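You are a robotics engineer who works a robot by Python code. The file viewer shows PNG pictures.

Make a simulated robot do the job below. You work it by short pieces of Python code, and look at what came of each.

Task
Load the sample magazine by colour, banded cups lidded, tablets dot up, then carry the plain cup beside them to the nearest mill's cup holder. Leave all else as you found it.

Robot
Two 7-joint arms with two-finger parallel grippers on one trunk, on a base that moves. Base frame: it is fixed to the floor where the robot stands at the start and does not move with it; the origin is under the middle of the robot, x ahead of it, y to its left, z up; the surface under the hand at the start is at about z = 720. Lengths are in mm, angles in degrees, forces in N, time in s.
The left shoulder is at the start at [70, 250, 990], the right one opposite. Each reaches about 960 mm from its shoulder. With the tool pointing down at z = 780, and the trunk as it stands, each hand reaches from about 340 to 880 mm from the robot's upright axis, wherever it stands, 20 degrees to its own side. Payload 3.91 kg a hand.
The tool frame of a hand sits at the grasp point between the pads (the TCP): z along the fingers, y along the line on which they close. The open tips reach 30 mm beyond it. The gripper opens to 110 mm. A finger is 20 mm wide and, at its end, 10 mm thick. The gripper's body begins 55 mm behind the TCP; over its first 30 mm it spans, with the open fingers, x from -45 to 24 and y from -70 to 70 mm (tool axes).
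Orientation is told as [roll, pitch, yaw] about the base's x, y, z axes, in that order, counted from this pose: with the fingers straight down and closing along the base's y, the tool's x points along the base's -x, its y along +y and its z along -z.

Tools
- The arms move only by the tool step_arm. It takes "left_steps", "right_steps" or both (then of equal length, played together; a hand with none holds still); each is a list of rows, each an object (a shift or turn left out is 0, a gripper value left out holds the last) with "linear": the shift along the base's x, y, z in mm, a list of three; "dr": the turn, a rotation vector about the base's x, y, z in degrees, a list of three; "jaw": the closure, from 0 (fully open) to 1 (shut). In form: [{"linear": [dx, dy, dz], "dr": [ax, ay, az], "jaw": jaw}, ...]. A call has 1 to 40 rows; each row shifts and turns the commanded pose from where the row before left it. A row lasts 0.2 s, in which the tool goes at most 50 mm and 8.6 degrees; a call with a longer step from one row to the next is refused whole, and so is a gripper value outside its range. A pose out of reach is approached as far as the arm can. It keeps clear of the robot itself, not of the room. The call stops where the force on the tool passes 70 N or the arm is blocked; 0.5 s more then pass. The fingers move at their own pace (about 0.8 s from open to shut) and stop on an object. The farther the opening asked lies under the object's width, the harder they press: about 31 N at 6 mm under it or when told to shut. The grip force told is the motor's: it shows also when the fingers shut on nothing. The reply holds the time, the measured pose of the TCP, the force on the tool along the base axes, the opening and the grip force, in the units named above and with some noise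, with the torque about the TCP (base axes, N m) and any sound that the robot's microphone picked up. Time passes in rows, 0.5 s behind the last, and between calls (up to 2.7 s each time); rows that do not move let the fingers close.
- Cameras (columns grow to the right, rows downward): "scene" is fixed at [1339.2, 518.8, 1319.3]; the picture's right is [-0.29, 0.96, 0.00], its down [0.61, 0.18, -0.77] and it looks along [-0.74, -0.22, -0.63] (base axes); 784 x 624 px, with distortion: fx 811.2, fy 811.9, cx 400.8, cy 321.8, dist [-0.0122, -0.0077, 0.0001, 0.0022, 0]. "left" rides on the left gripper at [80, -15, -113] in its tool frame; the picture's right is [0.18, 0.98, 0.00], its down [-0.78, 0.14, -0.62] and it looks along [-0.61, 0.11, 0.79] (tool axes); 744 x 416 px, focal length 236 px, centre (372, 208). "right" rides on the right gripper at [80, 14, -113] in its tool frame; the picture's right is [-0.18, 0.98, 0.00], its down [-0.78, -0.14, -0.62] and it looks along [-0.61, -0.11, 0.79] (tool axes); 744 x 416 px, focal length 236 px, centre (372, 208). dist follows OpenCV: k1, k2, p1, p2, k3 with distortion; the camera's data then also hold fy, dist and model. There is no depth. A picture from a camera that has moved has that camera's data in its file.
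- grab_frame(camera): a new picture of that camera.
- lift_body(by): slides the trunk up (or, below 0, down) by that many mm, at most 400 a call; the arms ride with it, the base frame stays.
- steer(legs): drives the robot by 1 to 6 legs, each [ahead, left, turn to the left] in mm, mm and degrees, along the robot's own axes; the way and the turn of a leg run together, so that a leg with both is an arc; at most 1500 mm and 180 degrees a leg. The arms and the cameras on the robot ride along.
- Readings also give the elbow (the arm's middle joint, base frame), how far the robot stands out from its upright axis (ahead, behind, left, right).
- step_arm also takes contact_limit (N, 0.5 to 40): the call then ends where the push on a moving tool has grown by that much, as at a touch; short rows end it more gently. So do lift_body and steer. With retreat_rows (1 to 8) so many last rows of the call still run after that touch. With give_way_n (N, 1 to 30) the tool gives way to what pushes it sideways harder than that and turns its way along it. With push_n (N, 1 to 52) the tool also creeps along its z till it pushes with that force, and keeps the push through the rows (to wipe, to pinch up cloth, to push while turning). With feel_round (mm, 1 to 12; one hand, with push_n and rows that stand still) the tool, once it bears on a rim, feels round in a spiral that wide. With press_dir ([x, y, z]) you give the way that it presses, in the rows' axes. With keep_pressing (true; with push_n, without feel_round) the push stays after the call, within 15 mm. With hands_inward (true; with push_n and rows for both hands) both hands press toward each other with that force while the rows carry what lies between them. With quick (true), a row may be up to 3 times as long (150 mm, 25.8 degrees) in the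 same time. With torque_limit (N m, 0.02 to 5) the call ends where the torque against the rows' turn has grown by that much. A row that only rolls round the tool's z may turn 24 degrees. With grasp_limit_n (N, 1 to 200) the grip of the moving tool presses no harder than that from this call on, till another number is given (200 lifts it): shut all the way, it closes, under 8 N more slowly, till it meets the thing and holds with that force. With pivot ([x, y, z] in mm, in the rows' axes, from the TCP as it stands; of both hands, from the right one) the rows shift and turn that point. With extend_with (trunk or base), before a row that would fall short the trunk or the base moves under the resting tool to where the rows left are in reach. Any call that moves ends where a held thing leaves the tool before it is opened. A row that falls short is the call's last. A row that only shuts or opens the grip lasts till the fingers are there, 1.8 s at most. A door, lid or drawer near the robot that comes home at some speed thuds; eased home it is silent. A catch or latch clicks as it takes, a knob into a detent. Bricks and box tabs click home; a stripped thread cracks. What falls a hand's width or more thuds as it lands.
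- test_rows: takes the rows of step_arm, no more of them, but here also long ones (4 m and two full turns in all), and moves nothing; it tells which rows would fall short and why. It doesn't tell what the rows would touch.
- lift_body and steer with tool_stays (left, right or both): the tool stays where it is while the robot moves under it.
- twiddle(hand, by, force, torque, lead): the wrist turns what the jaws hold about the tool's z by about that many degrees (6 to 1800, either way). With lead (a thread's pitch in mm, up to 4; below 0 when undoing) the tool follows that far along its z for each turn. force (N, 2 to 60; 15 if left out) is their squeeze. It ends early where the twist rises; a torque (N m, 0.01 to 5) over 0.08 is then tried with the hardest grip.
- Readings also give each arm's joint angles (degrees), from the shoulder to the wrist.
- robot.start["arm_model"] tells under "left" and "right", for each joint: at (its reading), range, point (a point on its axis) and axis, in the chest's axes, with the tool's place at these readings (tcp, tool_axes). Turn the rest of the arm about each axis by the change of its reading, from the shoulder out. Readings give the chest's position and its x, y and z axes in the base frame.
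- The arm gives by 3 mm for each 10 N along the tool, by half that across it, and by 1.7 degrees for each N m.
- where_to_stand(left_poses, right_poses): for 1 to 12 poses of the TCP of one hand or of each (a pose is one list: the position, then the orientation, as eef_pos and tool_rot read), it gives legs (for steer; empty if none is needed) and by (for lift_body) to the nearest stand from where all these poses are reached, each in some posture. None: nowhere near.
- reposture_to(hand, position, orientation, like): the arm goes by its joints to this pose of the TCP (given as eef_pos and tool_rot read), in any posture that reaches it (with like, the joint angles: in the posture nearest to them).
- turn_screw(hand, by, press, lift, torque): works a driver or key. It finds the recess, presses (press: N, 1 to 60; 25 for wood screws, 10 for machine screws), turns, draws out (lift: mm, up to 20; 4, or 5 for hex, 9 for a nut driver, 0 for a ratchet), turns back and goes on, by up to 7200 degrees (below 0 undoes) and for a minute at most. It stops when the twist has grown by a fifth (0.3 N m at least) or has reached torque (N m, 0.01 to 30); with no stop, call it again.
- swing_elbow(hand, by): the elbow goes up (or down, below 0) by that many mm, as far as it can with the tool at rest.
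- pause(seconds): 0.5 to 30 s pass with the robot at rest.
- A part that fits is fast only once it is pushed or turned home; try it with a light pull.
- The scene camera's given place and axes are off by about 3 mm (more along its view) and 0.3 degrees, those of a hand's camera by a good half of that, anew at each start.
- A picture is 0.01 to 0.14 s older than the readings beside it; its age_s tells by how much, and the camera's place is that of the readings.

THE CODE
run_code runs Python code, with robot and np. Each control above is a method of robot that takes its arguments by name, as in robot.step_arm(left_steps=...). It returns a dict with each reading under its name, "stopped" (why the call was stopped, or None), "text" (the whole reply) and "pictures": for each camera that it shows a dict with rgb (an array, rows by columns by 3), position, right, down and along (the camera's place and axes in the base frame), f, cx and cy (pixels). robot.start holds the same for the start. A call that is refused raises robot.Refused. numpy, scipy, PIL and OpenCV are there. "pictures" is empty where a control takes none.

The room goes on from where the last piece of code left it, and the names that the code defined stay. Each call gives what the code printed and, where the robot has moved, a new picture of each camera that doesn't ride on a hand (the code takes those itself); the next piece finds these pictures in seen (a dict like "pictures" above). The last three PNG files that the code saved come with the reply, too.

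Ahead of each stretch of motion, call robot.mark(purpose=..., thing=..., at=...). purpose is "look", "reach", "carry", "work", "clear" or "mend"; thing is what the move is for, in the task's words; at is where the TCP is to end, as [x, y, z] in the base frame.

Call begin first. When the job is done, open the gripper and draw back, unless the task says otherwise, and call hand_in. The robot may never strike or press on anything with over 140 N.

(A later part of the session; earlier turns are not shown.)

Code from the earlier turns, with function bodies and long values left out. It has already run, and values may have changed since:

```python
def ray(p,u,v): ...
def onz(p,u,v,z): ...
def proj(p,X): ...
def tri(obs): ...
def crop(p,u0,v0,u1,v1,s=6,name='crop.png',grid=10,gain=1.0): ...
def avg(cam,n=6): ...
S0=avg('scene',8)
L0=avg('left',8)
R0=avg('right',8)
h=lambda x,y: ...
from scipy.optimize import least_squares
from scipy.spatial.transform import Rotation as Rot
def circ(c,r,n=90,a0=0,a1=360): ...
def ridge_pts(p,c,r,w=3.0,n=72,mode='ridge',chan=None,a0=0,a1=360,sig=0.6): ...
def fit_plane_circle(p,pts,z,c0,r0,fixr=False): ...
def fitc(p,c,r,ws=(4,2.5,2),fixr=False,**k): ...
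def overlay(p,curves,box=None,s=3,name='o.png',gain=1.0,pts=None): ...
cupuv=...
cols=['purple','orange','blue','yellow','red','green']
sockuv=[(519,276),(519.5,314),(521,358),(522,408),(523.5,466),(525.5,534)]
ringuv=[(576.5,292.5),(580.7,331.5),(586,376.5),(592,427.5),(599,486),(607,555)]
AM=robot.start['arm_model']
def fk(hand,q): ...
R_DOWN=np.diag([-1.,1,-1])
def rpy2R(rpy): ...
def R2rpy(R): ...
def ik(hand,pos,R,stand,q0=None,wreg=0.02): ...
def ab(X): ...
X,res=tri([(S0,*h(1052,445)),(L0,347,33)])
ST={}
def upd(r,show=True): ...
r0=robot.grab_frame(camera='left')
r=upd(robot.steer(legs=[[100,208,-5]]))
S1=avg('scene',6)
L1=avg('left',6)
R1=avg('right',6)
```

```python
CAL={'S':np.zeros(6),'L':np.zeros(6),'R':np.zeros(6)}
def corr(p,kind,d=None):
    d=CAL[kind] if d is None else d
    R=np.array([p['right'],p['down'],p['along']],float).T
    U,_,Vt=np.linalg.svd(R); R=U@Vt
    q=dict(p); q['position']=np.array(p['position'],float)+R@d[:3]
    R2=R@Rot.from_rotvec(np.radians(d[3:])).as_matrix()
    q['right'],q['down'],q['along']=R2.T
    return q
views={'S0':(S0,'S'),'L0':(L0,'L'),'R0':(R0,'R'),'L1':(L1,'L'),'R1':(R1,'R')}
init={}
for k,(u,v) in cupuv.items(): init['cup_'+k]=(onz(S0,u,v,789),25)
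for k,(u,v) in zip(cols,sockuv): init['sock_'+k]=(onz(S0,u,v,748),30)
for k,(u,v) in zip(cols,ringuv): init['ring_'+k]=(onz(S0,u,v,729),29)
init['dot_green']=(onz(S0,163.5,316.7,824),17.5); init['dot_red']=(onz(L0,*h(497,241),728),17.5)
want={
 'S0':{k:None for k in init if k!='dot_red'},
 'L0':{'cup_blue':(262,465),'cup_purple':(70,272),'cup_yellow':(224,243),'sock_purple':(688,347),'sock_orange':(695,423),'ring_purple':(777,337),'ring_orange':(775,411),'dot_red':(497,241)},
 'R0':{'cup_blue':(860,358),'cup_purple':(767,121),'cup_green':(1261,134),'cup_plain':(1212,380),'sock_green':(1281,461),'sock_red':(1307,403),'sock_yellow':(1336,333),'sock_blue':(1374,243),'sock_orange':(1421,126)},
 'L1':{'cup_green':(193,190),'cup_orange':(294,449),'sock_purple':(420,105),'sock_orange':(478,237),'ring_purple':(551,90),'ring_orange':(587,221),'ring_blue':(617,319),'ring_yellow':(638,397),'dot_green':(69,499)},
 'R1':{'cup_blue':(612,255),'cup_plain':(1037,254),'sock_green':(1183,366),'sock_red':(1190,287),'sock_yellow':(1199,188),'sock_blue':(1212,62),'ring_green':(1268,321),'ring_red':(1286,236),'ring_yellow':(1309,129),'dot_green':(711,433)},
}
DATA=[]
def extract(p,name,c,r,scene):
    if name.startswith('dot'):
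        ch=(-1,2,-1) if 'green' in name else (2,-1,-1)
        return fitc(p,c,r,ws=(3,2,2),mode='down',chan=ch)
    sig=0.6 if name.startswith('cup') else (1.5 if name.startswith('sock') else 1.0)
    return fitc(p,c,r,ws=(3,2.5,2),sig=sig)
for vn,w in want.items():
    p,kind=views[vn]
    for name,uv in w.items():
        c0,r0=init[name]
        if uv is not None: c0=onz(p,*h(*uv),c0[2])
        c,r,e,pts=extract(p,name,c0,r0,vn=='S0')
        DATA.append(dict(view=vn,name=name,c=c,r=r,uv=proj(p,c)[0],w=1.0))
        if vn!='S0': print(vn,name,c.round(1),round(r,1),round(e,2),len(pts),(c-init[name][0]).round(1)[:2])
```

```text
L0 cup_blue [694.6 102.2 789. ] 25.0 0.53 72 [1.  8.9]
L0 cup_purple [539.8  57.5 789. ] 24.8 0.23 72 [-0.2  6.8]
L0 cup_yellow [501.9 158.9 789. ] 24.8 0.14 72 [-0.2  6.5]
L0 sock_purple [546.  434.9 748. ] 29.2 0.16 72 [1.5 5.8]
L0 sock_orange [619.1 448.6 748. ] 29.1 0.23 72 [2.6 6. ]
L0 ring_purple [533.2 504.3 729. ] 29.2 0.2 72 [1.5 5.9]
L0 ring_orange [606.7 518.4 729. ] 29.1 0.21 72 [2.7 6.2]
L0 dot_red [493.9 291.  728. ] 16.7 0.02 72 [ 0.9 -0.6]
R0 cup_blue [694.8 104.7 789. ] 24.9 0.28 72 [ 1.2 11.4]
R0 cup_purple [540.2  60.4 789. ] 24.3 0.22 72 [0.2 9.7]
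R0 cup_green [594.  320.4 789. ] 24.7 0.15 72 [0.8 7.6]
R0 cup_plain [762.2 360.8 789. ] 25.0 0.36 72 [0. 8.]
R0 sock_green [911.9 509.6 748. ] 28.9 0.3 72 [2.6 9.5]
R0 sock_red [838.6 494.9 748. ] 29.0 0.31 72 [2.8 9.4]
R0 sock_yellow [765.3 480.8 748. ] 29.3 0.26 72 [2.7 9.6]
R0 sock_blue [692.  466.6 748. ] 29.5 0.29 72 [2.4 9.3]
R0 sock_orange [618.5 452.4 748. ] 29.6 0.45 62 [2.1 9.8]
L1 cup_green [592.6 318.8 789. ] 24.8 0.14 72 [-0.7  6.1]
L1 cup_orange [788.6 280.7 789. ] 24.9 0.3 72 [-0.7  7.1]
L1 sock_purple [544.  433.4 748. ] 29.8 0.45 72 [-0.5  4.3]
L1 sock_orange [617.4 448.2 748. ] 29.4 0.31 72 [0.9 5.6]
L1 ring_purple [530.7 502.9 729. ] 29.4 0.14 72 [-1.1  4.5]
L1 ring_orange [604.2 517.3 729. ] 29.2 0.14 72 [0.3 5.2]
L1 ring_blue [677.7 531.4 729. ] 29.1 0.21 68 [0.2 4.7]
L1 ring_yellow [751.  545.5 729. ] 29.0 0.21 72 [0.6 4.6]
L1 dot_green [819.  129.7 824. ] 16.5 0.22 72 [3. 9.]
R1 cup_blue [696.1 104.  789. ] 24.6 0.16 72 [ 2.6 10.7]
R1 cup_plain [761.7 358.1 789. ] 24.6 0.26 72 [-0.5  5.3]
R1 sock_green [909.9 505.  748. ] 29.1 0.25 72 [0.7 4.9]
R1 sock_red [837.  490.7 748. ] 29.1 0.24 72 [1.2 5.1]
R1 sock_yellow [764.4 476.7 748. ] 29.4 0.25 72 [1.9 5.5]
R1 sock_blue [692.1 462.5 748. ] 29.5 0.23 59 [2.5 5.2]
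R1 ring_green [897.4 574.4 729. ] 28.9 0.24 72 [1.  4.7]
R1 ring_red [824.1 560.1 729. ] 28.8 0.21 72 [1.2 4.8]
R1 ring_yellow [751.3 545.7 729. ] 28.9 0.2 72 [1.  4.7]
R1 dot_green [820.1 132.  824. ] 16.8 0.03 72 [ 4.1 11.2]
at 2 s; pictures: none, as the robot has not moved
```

```python
def bundle(odo=0.01,verbose=True):
    cupn=[k for k in init if k.startswith('cup')]
    others=[k for k in init if k.startswith('dot')]
    def unpack(x):
        d={'S':x[0:6],'L':x[6:12],'R':x[12:18]}; od=x[18:21]; o={}
        i=21; zc=x[i]; i+=1
        for k in cupn: o[k]=np.array([x[i],x[i+1],zc]); i+=2
        x0,y0,ang,pit,off,zs,zr=x[i:i+7]; i+=7
        a=np.array([np.cos(np.radians(ang)),np.sin(np.radians(ang))]); b=np.array([-a[1],a[0]])
        for j,k in enumerate(cols):
            s=np.array([x0,y0])+a*pit*j
            o['sock_'+k]=np.r_[s,zs]; o['ring_'+k]=np.r_[s+b*off,zr]
        for k in others: o[k]=x[i:i+3]; i+=3
        return d,od,o,(x0,y0,ang,pit,off,zs,zr,zc)
    x0=np.r_[np.zeros(21),789,np.concatenate([init[k][0][:2] for k in cupn]),544,433,11,74.4,70.7,748,729,np.concatenate([init[k][0] for k in others])]
    def f(x):
        d,od,o,_=unpack(x); res=[]
        cv={}
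        for vn,(p,kind) in views.items():
            q=corr(p,kind,d[kind])
            if kind!='S' and vn[1:]!='0':
                Rz=Rot.from_euler('z',od[2],degrees=True).as_matrix(); c0=np.array([109,201,0.])
                q['position']=Rz@(q['position']-c0)+c0+[od[0],od[1],0]
                for k in('right','down','along'): q[k]=Rz@q[k]
            cv[vn]=q
        for D in DATA:
            X=o[D['name']] if 'name' in D and D['name'] in o else D['X']
            res.extend((proj(cv[D['view']],X)[0]-D['uv'])*D['w']/0.3)
        res.extend(d['S']/[3,3,5,.3,.3,.3]); res.extend(d['L']/[1.7,1.7,2.5,.2,.2,.2]); res.extend(d['R']/[1.7,1.7,2.5,.2,.2,.2])
        res.extend(od/[odo,odo,odo*0.1])
        res.append((o['dot_red'][2]-727)/3)
        return np.array(res)
    s=least_squares(f,x0,loss='soft_l1',f_scale=2.0)
    d,od,o,g=unpack(s.x)
    if verbose:
        print('cost',s.cost,'rms px',np.sqrt(np.mean(s.fun[:2*len(DATA)]**2))*0.3,'odo',od.round(2))
        for k in d: print(k,d[k].round(2))
        print(np.round(g,2))
    return d,od,o,s
d,od,o,s=bundle(odo=5)
d,od,O,s=bundle(odo=0.01)
for k in O: print(k,O[k].round(1),(o[k]-O[k]).round(1))
CAL.update(d)
def finger_pts(pos,rpy,gap):
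    R=rpy2R(rpy); out=[]
    for sg in(-1,1):
        for y in (gap/2,gap/2+10):
            for x in(-10,10):
                out+= [[x,sg*y,z] for z in np.arange(10,30.1,1)]
            out+=[[x,sg*y,30] for x in np.arange(-10,10,1.)]
        for x in(-10,10): out+=[[x,sg*y,30] for y in np.arange(gap/2,gap/2+10,1.)]
    return np.array(out)@R.T+np.array(pos)
fp=finger_pts(ST['right_eef_pos'],ST['right_tool_rot'],110)
overlay(corr(S1,'S'),[fp],box=(180,100,350,200),s=8,name='a.png',gain=1.5)
fl=finger_pts(ST['left_eef_pos'],ST['left_tool_rot'],110)
overlay(corr(L1,'L'),[fl],box=(240,120,520,230),s=6,name='b.png',gain=1.5)
overlay(corr(R1,'R'),[fp],box=(240,120,520,230),s=6,name='c.png',gain=1.2)
```

```text
cost 49.69090241863759 rms px 0.2779040697060793 odo [0.28 0.99 0.04]
S [ 0.37  5.39  5.63  0.33  0.38 -0.12]
L [-0.03 -1.05  0.12 -0.13 -0.12 -0.21]
R [-0.14  1.91 -4.01  0.1  -0.39 -0.11]
[544.43 434.67  10.78  74.24  70.14 750.04 730.91 790.34]
cost 52.06144615001317 rms px 0.2797795202234326 odo [-0.  0.  0.]
S [-2.08  2.86 10.55  0.35  0.51  0.02]
L [-0.65 -0.83 -0.07 -0.14 -0.22 -0.09]
R [ 0.71  0.82 -5.31  0.13 -0.51  0.02]
[543.75 433.62  10.58  73.86  69.73 752.   732.95 792.17]
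cup_purple [537.2  59.1 792.2] [ 1.8 -1.  -1.8]
cup_yellow [500.5 159.7 792.2] [ 1.3 -0.5 -1.8]
cup_blue [692.2 102.6 792.2] [ 2.6 -0.2 -1.8]
cup_green [592.  318.8 792.2] [ 1.3  0.6 -1.8]
cup_orange [787.3 279.7 792.2] [ 2.4  1.1 -1.8]
cup_plain [759.5 357.3 792.2] [ 2.   1.4 -1.8]
cup_red [876.4 265.4 792.2] [ 2.9  1.2 -1.8]
sock_purple [543.8 433.6 752. ] [ 0.7  1.  -2. ]
ring_purple [530.9 502.2 732.9] [ 0.4  1.4 -2. ]
sock_orange [616.4 447.2 752. ] [ 1.   1.4 -2. ]
ring_orange [603.5 515.7 732.9] [ 0.7  1.7 -2. ]
sock_blue [689.  460.8 752. ] [ 1.3  1.7 -2. ]
ring_blue [676.2 529.3 732.9] [ 1.  2. -2.]
sock_yellow [761.6 474.3 752. ] [ 1.6  2.  -2. ]
ring_yellow [748.8 542.9 732.9] [ 1.3  2.4 -2. ]
sock_red [834.2 487.9 752. ] [ 2.   2.3 -2. ]
ring_red [821.4 556.4 732.9] [ 1.7  2.7 -2. ]
sock_green [906.8 501.4 752. ] [ 2.3  2.6 -2. ]
ring_green [894.  570.  732.9] [ 2.  3. -2.]
dot_green [816.1 131.2 828.4] [ 3.2  0.4 -1.6]
dot_red [494.9 288.2 727. ] [ 0.   1.1 -0. ]
at 2 s; pictures: a.png, b.png, c.png
```

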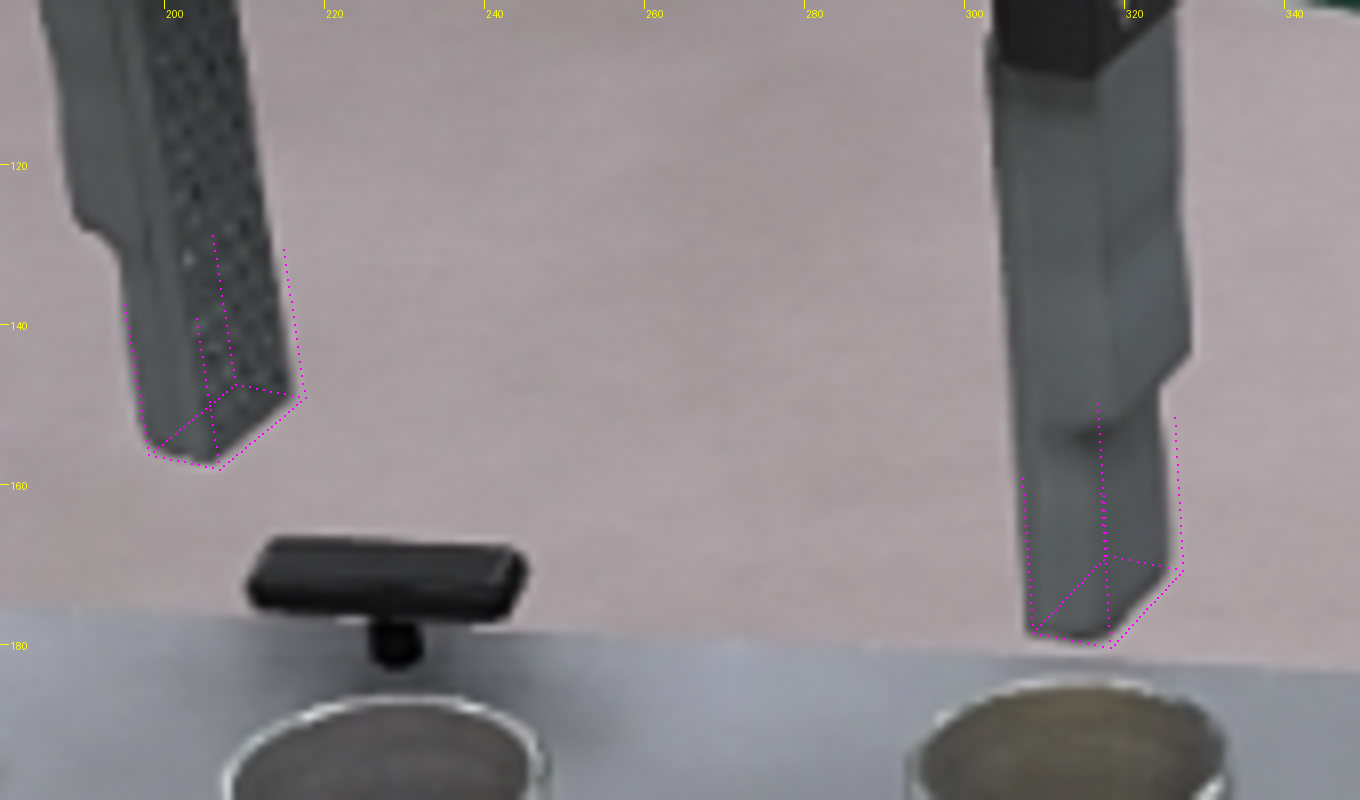

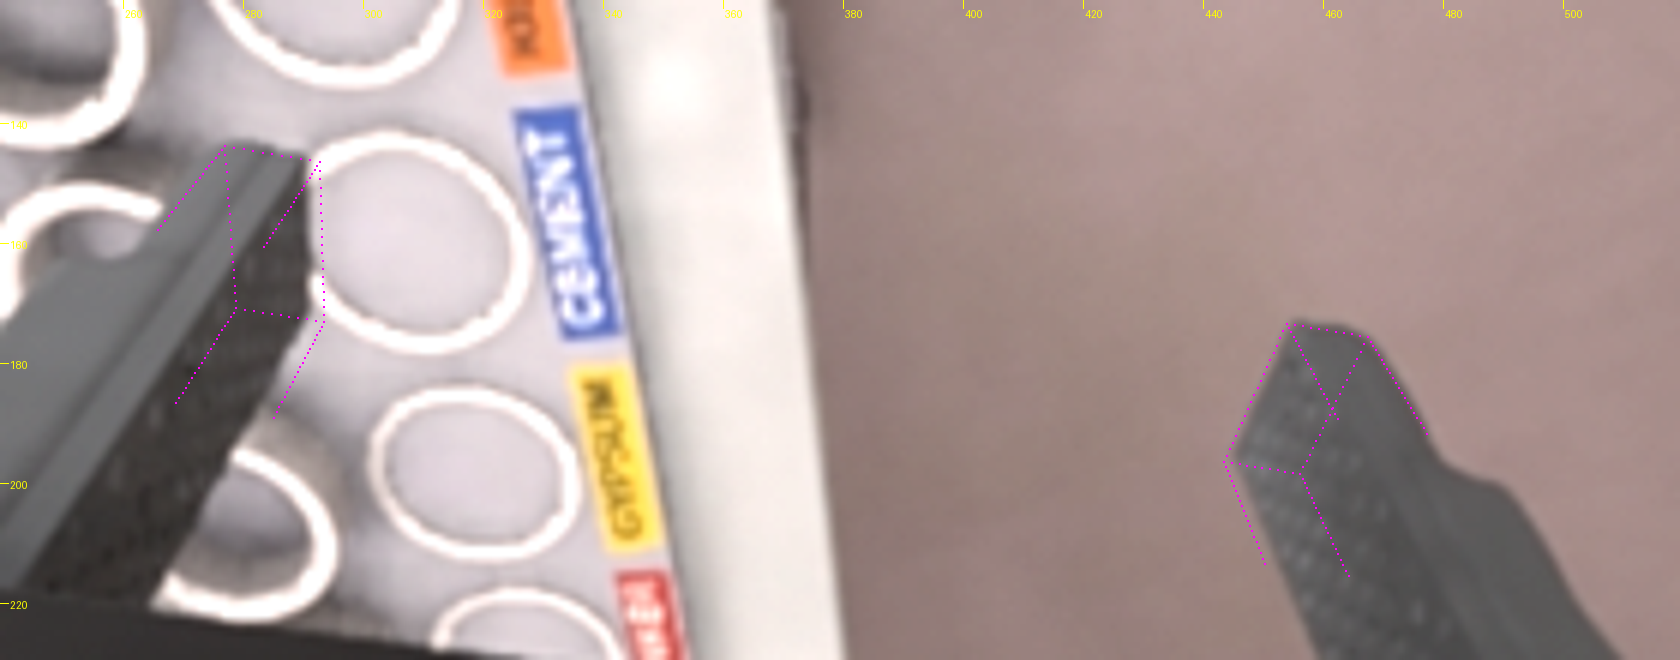

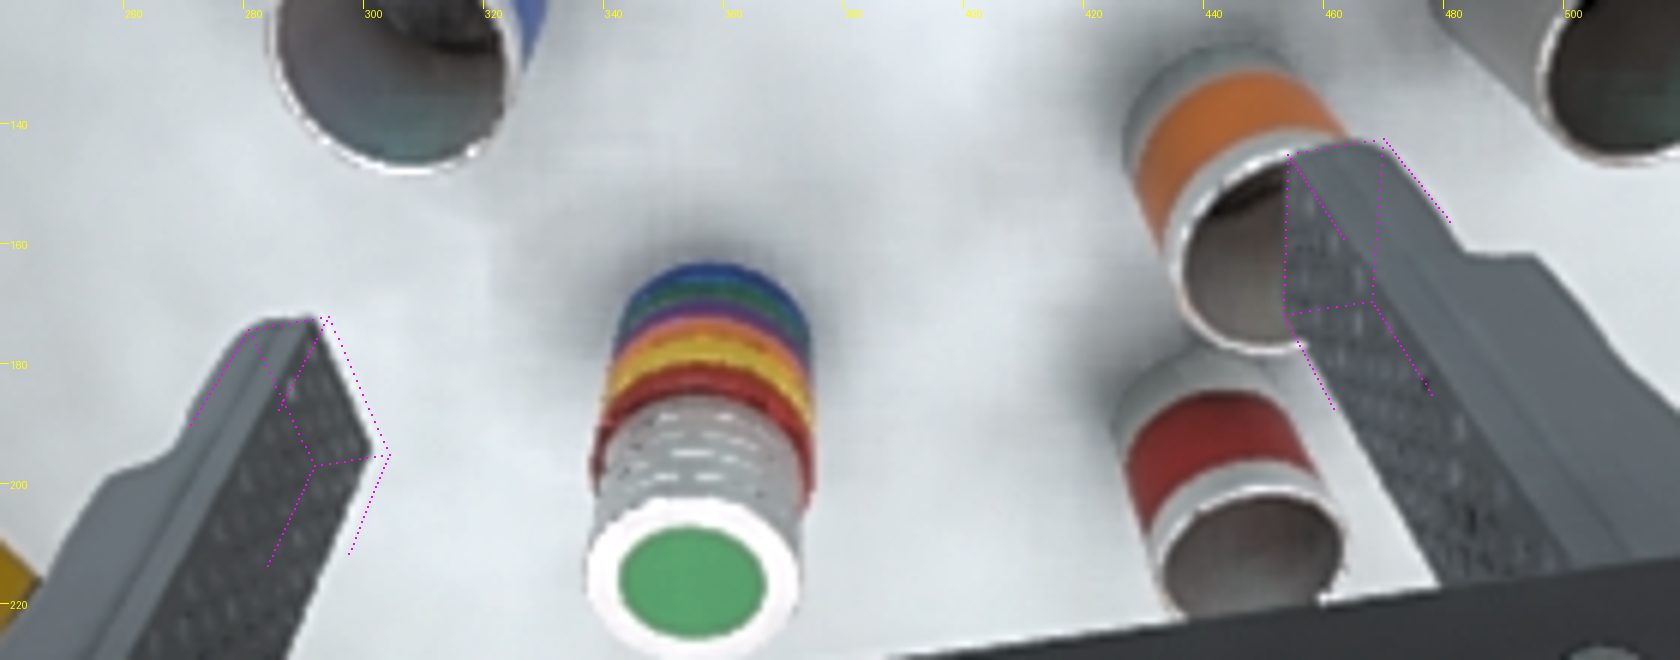

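```python
d,od,O,s=bundle(odo=1.0); CAL.update(d)
def az(p,u,v):
    d=ray(p,u,v); return np.array(p['position'][:2]),d[:2]/np.linalg.norm(d[:2])
def isect(a,b):
    t=np.linalg.solve(np.array([a[1],-b[1]]).T,b[0]-a[0]); return a[0]+t[0]*a[1]
print('post',isect(az(R0,0,155),az(R1,0,88)),isect(az(R0,0,270),az(R1,0,168)),isect(az(R0,0,155),az(S0,2,270)),isect(az(R1,0,88),az(S0,2,270)))
def pose(hd): return np.array(ST[hd+'_eef_pos'],float),rpy2R(ST[hd+'_tool_rot'])
def rounded(pts,rad):
    pts=[np.array(p,float) for p in pts]; out=[pts[0]]
    for i in range(1,len(pts)-1):
        a,b,c=pts[i-1],pts[i],pts[i+1]
        la,lc=np.linalg.norm(b-a),np.linalg.norm(c-b)
        if la<1e-6 or lc<1e-6: continue
        r=rad[i-1] if hasattr(rad,'__len__') else rad
        ra=min(r,la*(0.95 if i==1 else 0.5)); rc=min(r,lc*(0.95 if i==len(pts)-2 else 0.5))
        p0=b+(a-b)*ra/la; p2=b+(c-b)*rc/lc
        for t in np.linspace(0,1,15): out.append((1-t)**2*p0+2*t*(1-t)*b+t*t*p2)
    out.append(pts[-1]); return np.array(out)
def profile(n,na=2.5,nb=3.0):
    t=np.arange(n)+0.5
    w=np.minimum(1,np.minimum(t/na,(n-t)/nb)); return np.r_[0,np.cumsum(w)/w.sum()]
def plan(hd,pts,rpy=None,jaw=None,rad=40,v=44,n=None,turn=(0,1),jaw_at=0,start=None,R1=None,na=2.5,nb=3.0,w=8.0):
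    p0,R0_=start or pose(hd)
    path=rounded([p0]+list(pts),rad); sl=np.r_[0,np.cumsum(np.linalg.norm(np.diff(path,axis=0),axis=1))]
    Rt=R1 if R1 is not None else (R0_ if rpy is None else rpy2R(rpy))
    rv=np.degrees(Rot.from_matrix(Rt@R0_.T).as_rotvec())
    m=n or 1
    while True:
        f=profile(m,na,nb); g=np.clip((f-turn[0])/(turn[1]-turn[0]),0,1)
        if (np.diff(f).max()*sl[-1]<=v and np.diff(g).max()*np.linalg.norm(rv)<=w): break
        m+=1
    Pp=np.stack([np.interp(f*sl[-1],sl,path[:,i]) for i in range(3)],1)
    rows=[]
    for i in range(m):
        row={'linear':(Pp[i+1]-Pp[i]).round(3).tolist(),'dr':(rv*(g[i+1]-g[i])).round(4).tolist()}
        if jaw is not None and f[i+1]>=jaw_at: row['jaw']=float(jaw)
        rows.append(row)
    return rows
def J(gap): return float(np.clip(1-gap/110,0,1))
def both(fl,fr):
    a,b=fl(None),fr(None); n=max(len(a),len(b)); return fl(n),fr(n)
TY=-44
RT=O['dot_red']
la,ra=both(lambda n:plan('left',[[500,330,870],[RT[0],RT[1],815]],[0,0,TY],J(72),n=n,rad=60),lambda n:plan('right',[[440,-150,975]],[0,0,10],n=n))
print(len(la),robot.test_rows(left_steps=la,right_steps=ra)['text'])
# reach over the whole work area
pts=[[494,289,752],[494,289,850],[823,558,850],[823,558,762],[823,558,860],[819,131,890],[819,131,850],[819,131,890],[896,573,860],[896,573,762],[896,573,860],[531,503,860],[531,503,762]]
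rows=list(la); cur=np.array([RT[0],RT[1],815])
for q in pts: rows.append({'linear':(np.array(q)-cur).tolist()}); cur=np.array(q,float)
print(robot.test_rows(left_steps=rows,right_steps=ra+[{'linear':[0,0,0]}]*len(pts))['text'])
```

```text
cost 50.049382556794505 rms px 0.27829378474971306 odo [0.09 0.57 0.04]
S [ 0.23  4.52  7.24  0.33  0.39 -0.11]
L [-0.27 -0.98  0.16 -0.13 -0.14 -0.2 ]
R [ 0.16  1.72 -4.22  0.11 -0.39 -0.1 ]
[544.19 434.32  10.77  74.1   70.01 750.68 731.57 790.92]
post [ 544.52244549 -366.24651021] [ 638.28656391 -371.78968202] [ 544.02040712 -360.71092417] [ 545.42154949 -359.16118618]
13 every row is in reach
every row is in reach
at 2 s; pictures: scene
```

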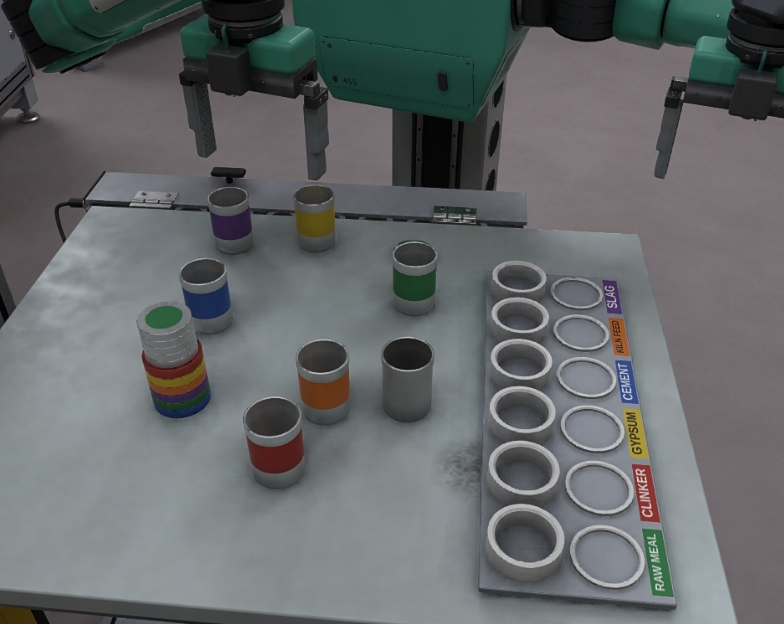

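```python
print('yellow/right edge',isect(az(R1,122,400),az(L0,0,296)),isect(az(R1,122,400),az(L1,0,240)))
print('yellow/left edge',isect(az(R1,57,415),az(L0,0,265)))
print('black/left edge',isect(az(R1,22,415),az(L0,0,237)))
print('mesh',[isect(az(R1,135,415),az(L0,0,320))])
st=(111.6,203.6,-4.8,989.2)
for tgt in ([790,-110,968],[770,-90,968],[800,-80,960]):
    q,e=ik('right',tgt,rpy2R([0,0,10]),st,ST['right_joint angles'])
    el=Rot.from_euler('z',st[2],degrees=True).apply(fk('right',q)[2][3])+[st[0],st[1],st[3]]
    print(tgt,q.round(),round(e,2),el.round())
```

```text
yellow/right edge [ 919.02355814 -220.03191207] [1313.19843155 -785.56761874]
yellow/left edge [ 855.86339898 -210.19935777]
black/left edge [ 878.77901593 -313.53556839]
mesh [array([ 874.93132194, -123.38155621])]
[790, -110, 968] [  92.   31.  -66.   69.   82. -114.   22.] 0.01 [ 491. -272. 1010.]
[770, -90, 968] [  91.   32.  -65.   75.   84. -115.   27.] 0.01 [ 489. -276. 1004.]
[800, -80, 960] [  92.   28.  -67.   67.   82. -113.   23.] 0.01 [ 504. -252. 1009.]
at 2 s; pictures: none, as the robot has not moved
```

```python
def A(p,u,v):
    o,d=az(p,u,v); return o.round(),np.degrees(np.arctan2(d[1],d[0])).round(1)
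print('R1',A(R1,22,415),A(R1,57,415),A(R1,122,415))
print('R0',A(R0,287,243),A(R0,305,240),A(R0,311,218))
print('L0',A(L0,0,237),A(L0,0,265),A(L0,0,296))
print('S0',A(S0,0,612),A(S0,33,612),A(S0,45,620))
print(isect(az(R1,122,415),az(R0,305,240)),isect(az(R1,57,415),az(R0,287,243)))
print(isect(az(L0,0,296),az(R0,305,240)),isect(az(L0,0,265),az(R0,287,243)))
crop(R0,260,170,340,260,s=8,name='a.png',gain=1.5)
crop(S0,0,560,200,624,s=6,name='b.png',gain=1.8)
```

```text
R1 (array([618., 212.]), np.float64(-63.6)) (array([618., 212.]), np.float64(-60.6)) (array([618., 212.]), np.float64(-54.0))
R0 (array([506.,  54.]), np.float64(-36.5)) (array([506.,  54.]), np.float64(-31.8)) (array([506.,  54.]), np.float64(-32.0))
L0 (array([356., 446.]), np.float64(-55.4)) (array([356., 446.]), np.float64(-52.7)) (array([356., 446.]), np.float64(-49.8))
S0 (array([1339.,  519.]), np.float64(-121.0)) (array([1339.,  519.]), np.float64(-123.5)) (array([1339.,  519.]), np.float64(-124.1))
[ 917.39247455 -200.52960525] [ 850.48316549 -200.65364135]
[ 886.11172141 -181.14967419] [ 846.11398271 -197.41876869]
at 2 s; pictures: a.png, b.png
```

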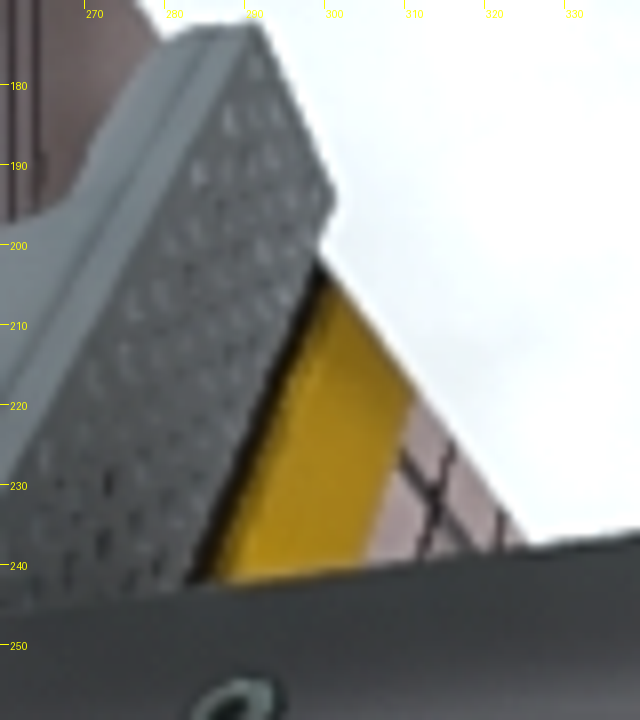

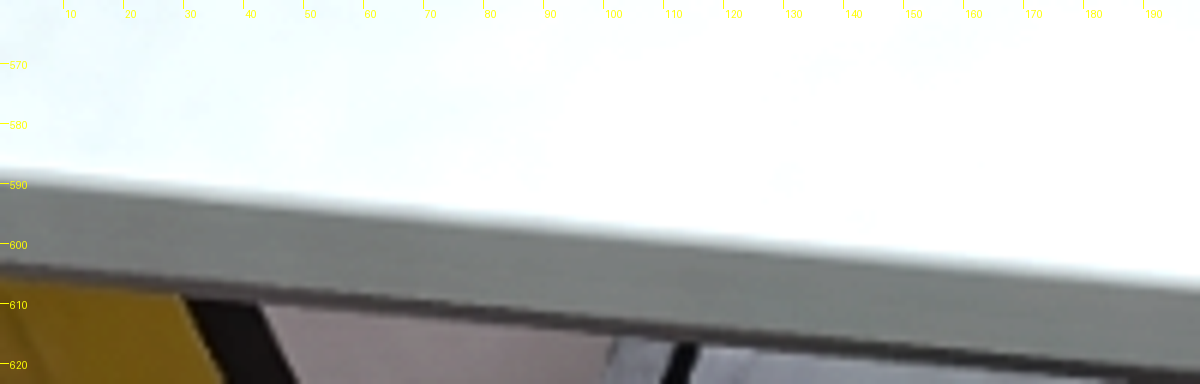

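```python
RT=O['dot_red']
la,ra=both(lambda n:plan('left',[[RT[0],RT[1]+10,870],[RT[0],RT[1],800]],[0,0,TY],J(72),n=n,rad=60,turn=(0,0.85)),lambda n:plan('right',[[730,-85,975]],[0,0,70],n=n))
print(len(la),robot.test_rows(left_steps=la,right_steps=ra)['text'])
robot.mark(purpose='reach',thing='red tablet',at=[RT[0],RT[1],752])
r=upd(robot.step_arm(left_steps=la,right_steps=ra)); print(r['left_joint angles'],r['right_joint angles'],r['chest position'],list(r['pictures']))
S2=avg('scene',4); L2=avg('left',6); R2=avg('right',6)
crop(L2,0,0,744,416,s=2,name='a.png',grid=40); crop(R2,0,0,744,416,s=2,name='b.png',grid=40)
```

```text
13 every row is in reach
t 5.7 stopped: None
  left [495.1, 289.5, 799.8] [0.0, -0.1, -44.0] F [-0.6, 1.0, 0.3] gap 71.9 0.1 elb [533.6, 658.7, 953.4]
  right [730.5, -87.8, 975.9] [0.2, -0.2, 69.5] F [-0.2, -0.7, 0.2] gap 110.0 0.1 elb [450.4, -314.6, 1075.0]
[80.9, 39.5, -82.2, 135.4, 86.2, -96.3, 55.9] [102.9, 38.9, -84.7, 84.8, 99.3, -104.0, -26.9] [111.8, 201.2, 1001.2] []
at 6 s; pictures: scene, a.png, b.png
```

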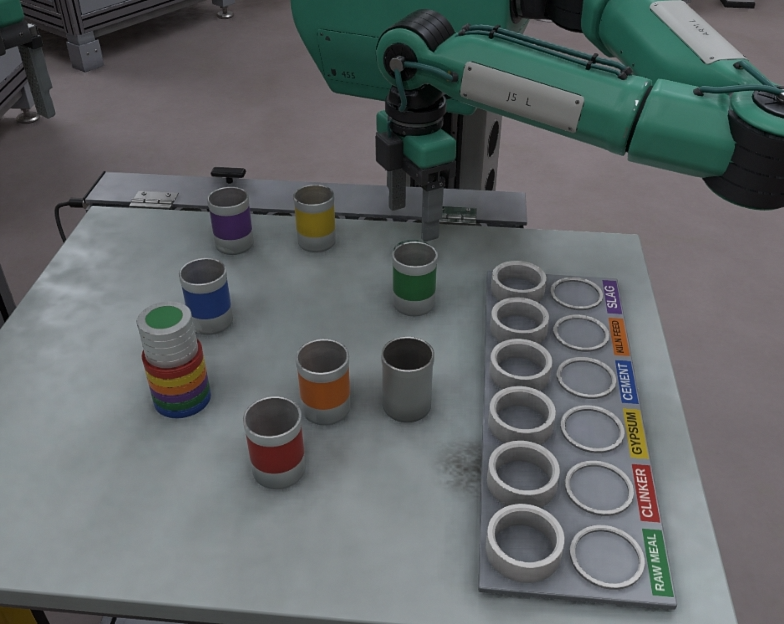

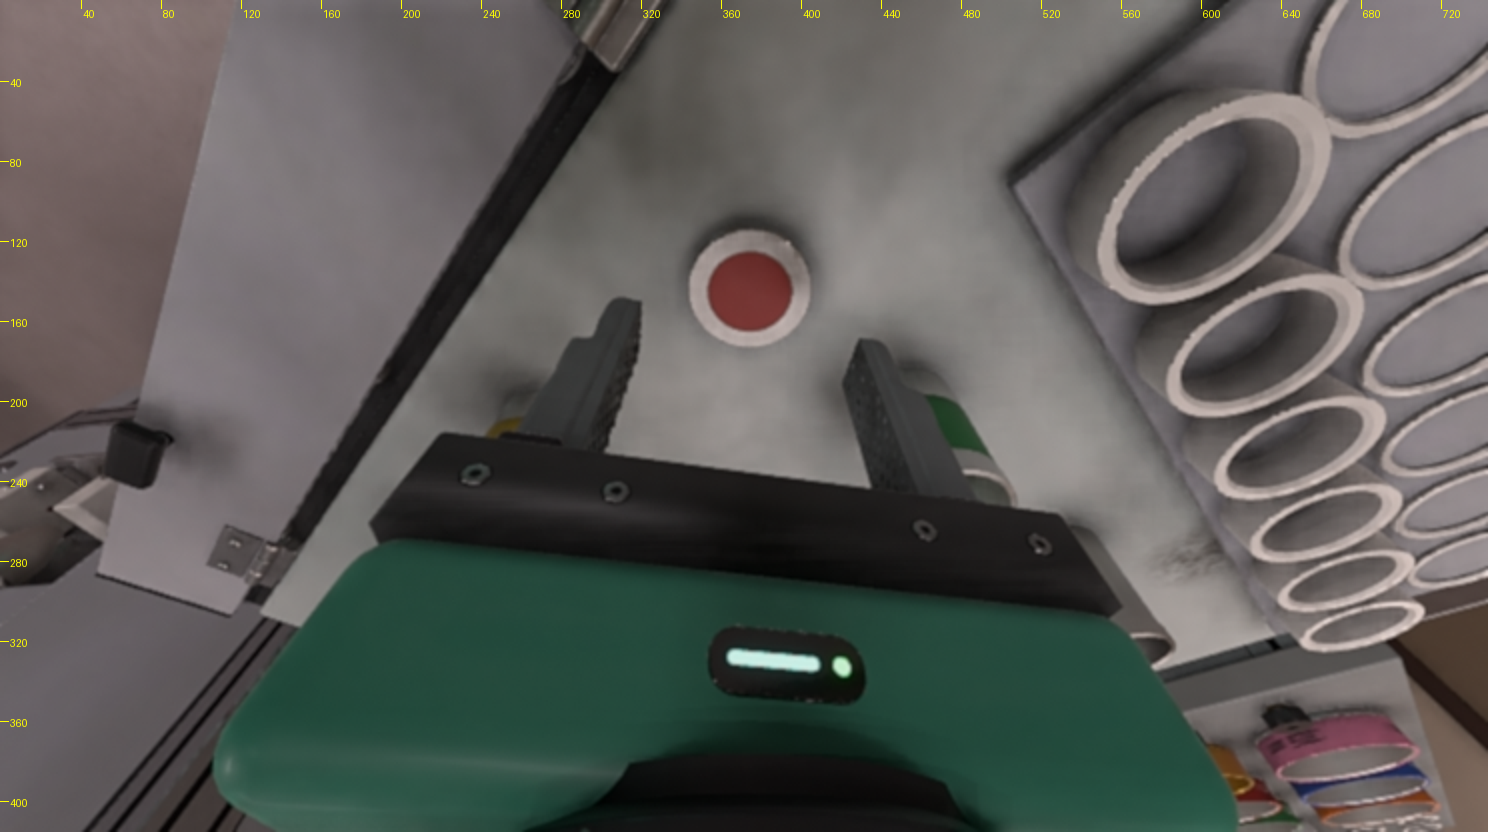

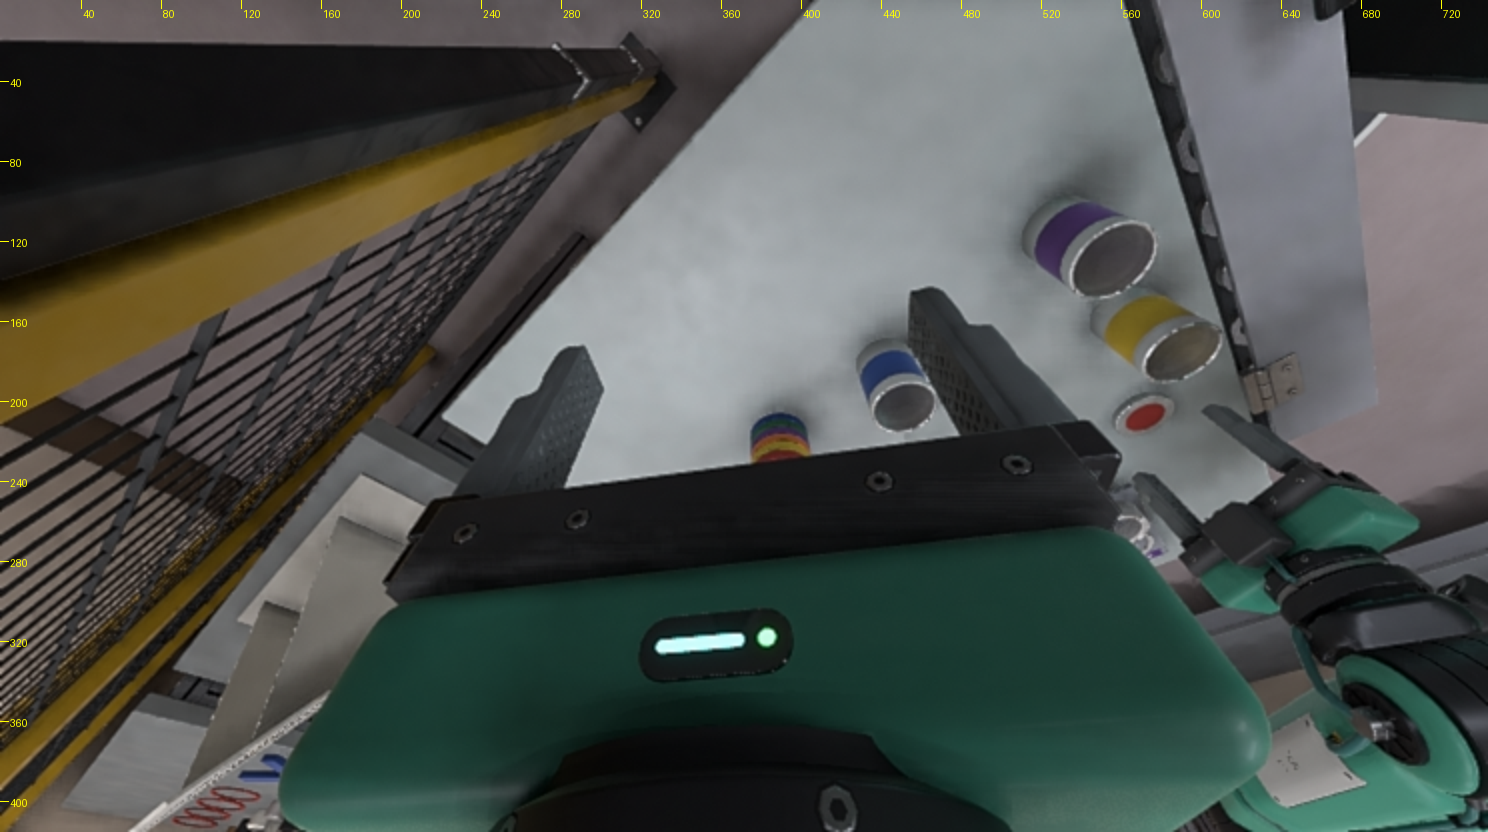

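```python
def add(vn,p,kind,names,w=1.0,rr=None):
    views[vn]=(p,kind); q=corr(p,kind)
    for name in names:
        r0={'cup':24.9,'soc':29.5,'rin':29.1,'dot':16.8}[name[:3]]
        c,r,e,pts=extract(q,name,O[name],r0,kind=='S')
        DATA.append(dict(view=vn,name=name,c=c,r=r,uv=proj(q,c)[0],w=w))
        print(vn,name,c.round(1),round(r,2),round(e,2),len(pts),(c-O[name]).round(1)[:2])
add('L2',L2,'L',['dot_red'])
add('L2',L2,'L',['sock_orange','sock_blue','sock_yellow','sock_red','sock_green'],w=0.5)
add('R2',R2,'R',['dot_red','cup_purple','cup_yellow','cup_blue'])
d,od,O,s=bundle(odo=1.0); CAL.update(d)
for k in O: print(k,O[k].round(1))
import collections
rs=s.fun[:2*len(DATA)].reshape(-1,2)*0.3
for vn in views: print(vn,np.round(np.mean([r_ for r_,D in zip(rs,DATA) if D['view']==vn],0),2),np.round(np.sqrt(np.mean([r_**2 for r_,D in zip(rs,DATA) if D['view']==vn])),2))
q=corr(L2,'L')
c,r,e,pts=fitc(q,O['dot_red'],24,ws=(4,3,2),mode='down'); print('tablet outer',c,r,e)
overlay(q,[circ(O['dot_red'],16.8),circ(c,r),finger_pts(ST['left_eef_pos'],ST['left_tool_rot'],ST['left_finger_gap'])],box=(280,90,470,230),s=7,name='a.png',gain=1.3)
crop(corr(R2,'R'),540,180,620,240,s=12,name='b.png')
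crop(L2,0,160,140,330,s=7,name='c.png',gain=1.3)
```

```text
L2 dot_red [496.2 290.5 727. ] 17.15 0.01 72 [1.2 1.6]
L2 sock_orange [620.1 450.3 750.7] 30.2 0.31 72 [3.1 2.2]
L2 sock_blue [693.3 464.6 750.7] 29.96 0.29 72 [3.5 2.6]
L2 sock_yellow [766.2 478.4 750.7] 29.49 0.37 72 [3.6 2.6]
L2 sock_red [839.2 492.4 750.7] 29.11 0.36 72 [3.8 2.6]
L2 sock_green [912.4 506.3 750.7] 28.78 0.6 72 [4.3 2.8]
R2 dot_red [497.5 290.3 727. ] 16.48 0.01 72 [2.5 1.3]
R2 cup_purple [541.1  58.5 790.9] 24.64 0.19 72 [2.5 0. ]
R2 cup_yellow [504.1 159.4 790.9] 24.63 0.23 72 [2.5 0.1]
R2 cup_blue [695.6 103.5 790.9] 24.76 0.21 72 [1.4 0.9]
cost 55.12591117950117 rms px 0.2705723960589274 odo [-0.64  0.    0.05]
S [ 1.    3.88 10.2   0.3   0.36 -0.13]
L [-0.61 -0.2   2.11 -0.14 -0.17 -0.23]
R [ 1.58  2.23 -2.76  0.16 -0.33 -0.1 ]
[545.18 434.26  10.81  73.75  69.71 751.46 732.42 791.4 ]
cup_purple [539.9  60.  791.4]
cup_yellow [502.9 160.4 791.4]
cup_blue [694.5 104.1 791.4]
cup_green [593.7 319.8 791.4]
cup_orange [788.9 281.3 791.4]
cup_plain [760.8 358.8 791.4]
cup_red [877.8 267.4 791.4]
sock_purple [545.2 434.3 751.5]
ring_purple [532.1 502.7 732.4]
sock_orange [617.6 448.1 751.5]
ring_orange [604.5 516.6 732.4]
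sock_blue [690.1 461.9 751.5]
ring_blue [677.  530.4 732.4]
sock_yellow [762.5 475.7 751.5]
ring_yellow [749.4 544.2 732.4]
sock_red [834.9 489.6 751.5]
ring_red [821.9 558.1 732.4]
sock_green [907.4 503.4 751.5]
ring_green [894.3 571.9 732.4]
dot_green [818.2 133.1 827.6]
dot_red [496.1 289.8 727.9]
S0 [ 0. -0.] 0.16
L0 [ 0.42 -0.25] 0.41
R0 [-0.3   0.01] 0.35
L1 [-0.34  0.17] 0.32
R1 [ 0.22 -0.02] 0.27
L2 [-0.02 -0.02] 0.13
R2 [-0.01 -0.  ] 0.19
tablet outer [496.5762679  289.72267333 727.92541195] 25.086765232936038 0.09836036835169892
at 6 s; pictures: a.png, b.png, c.png
```

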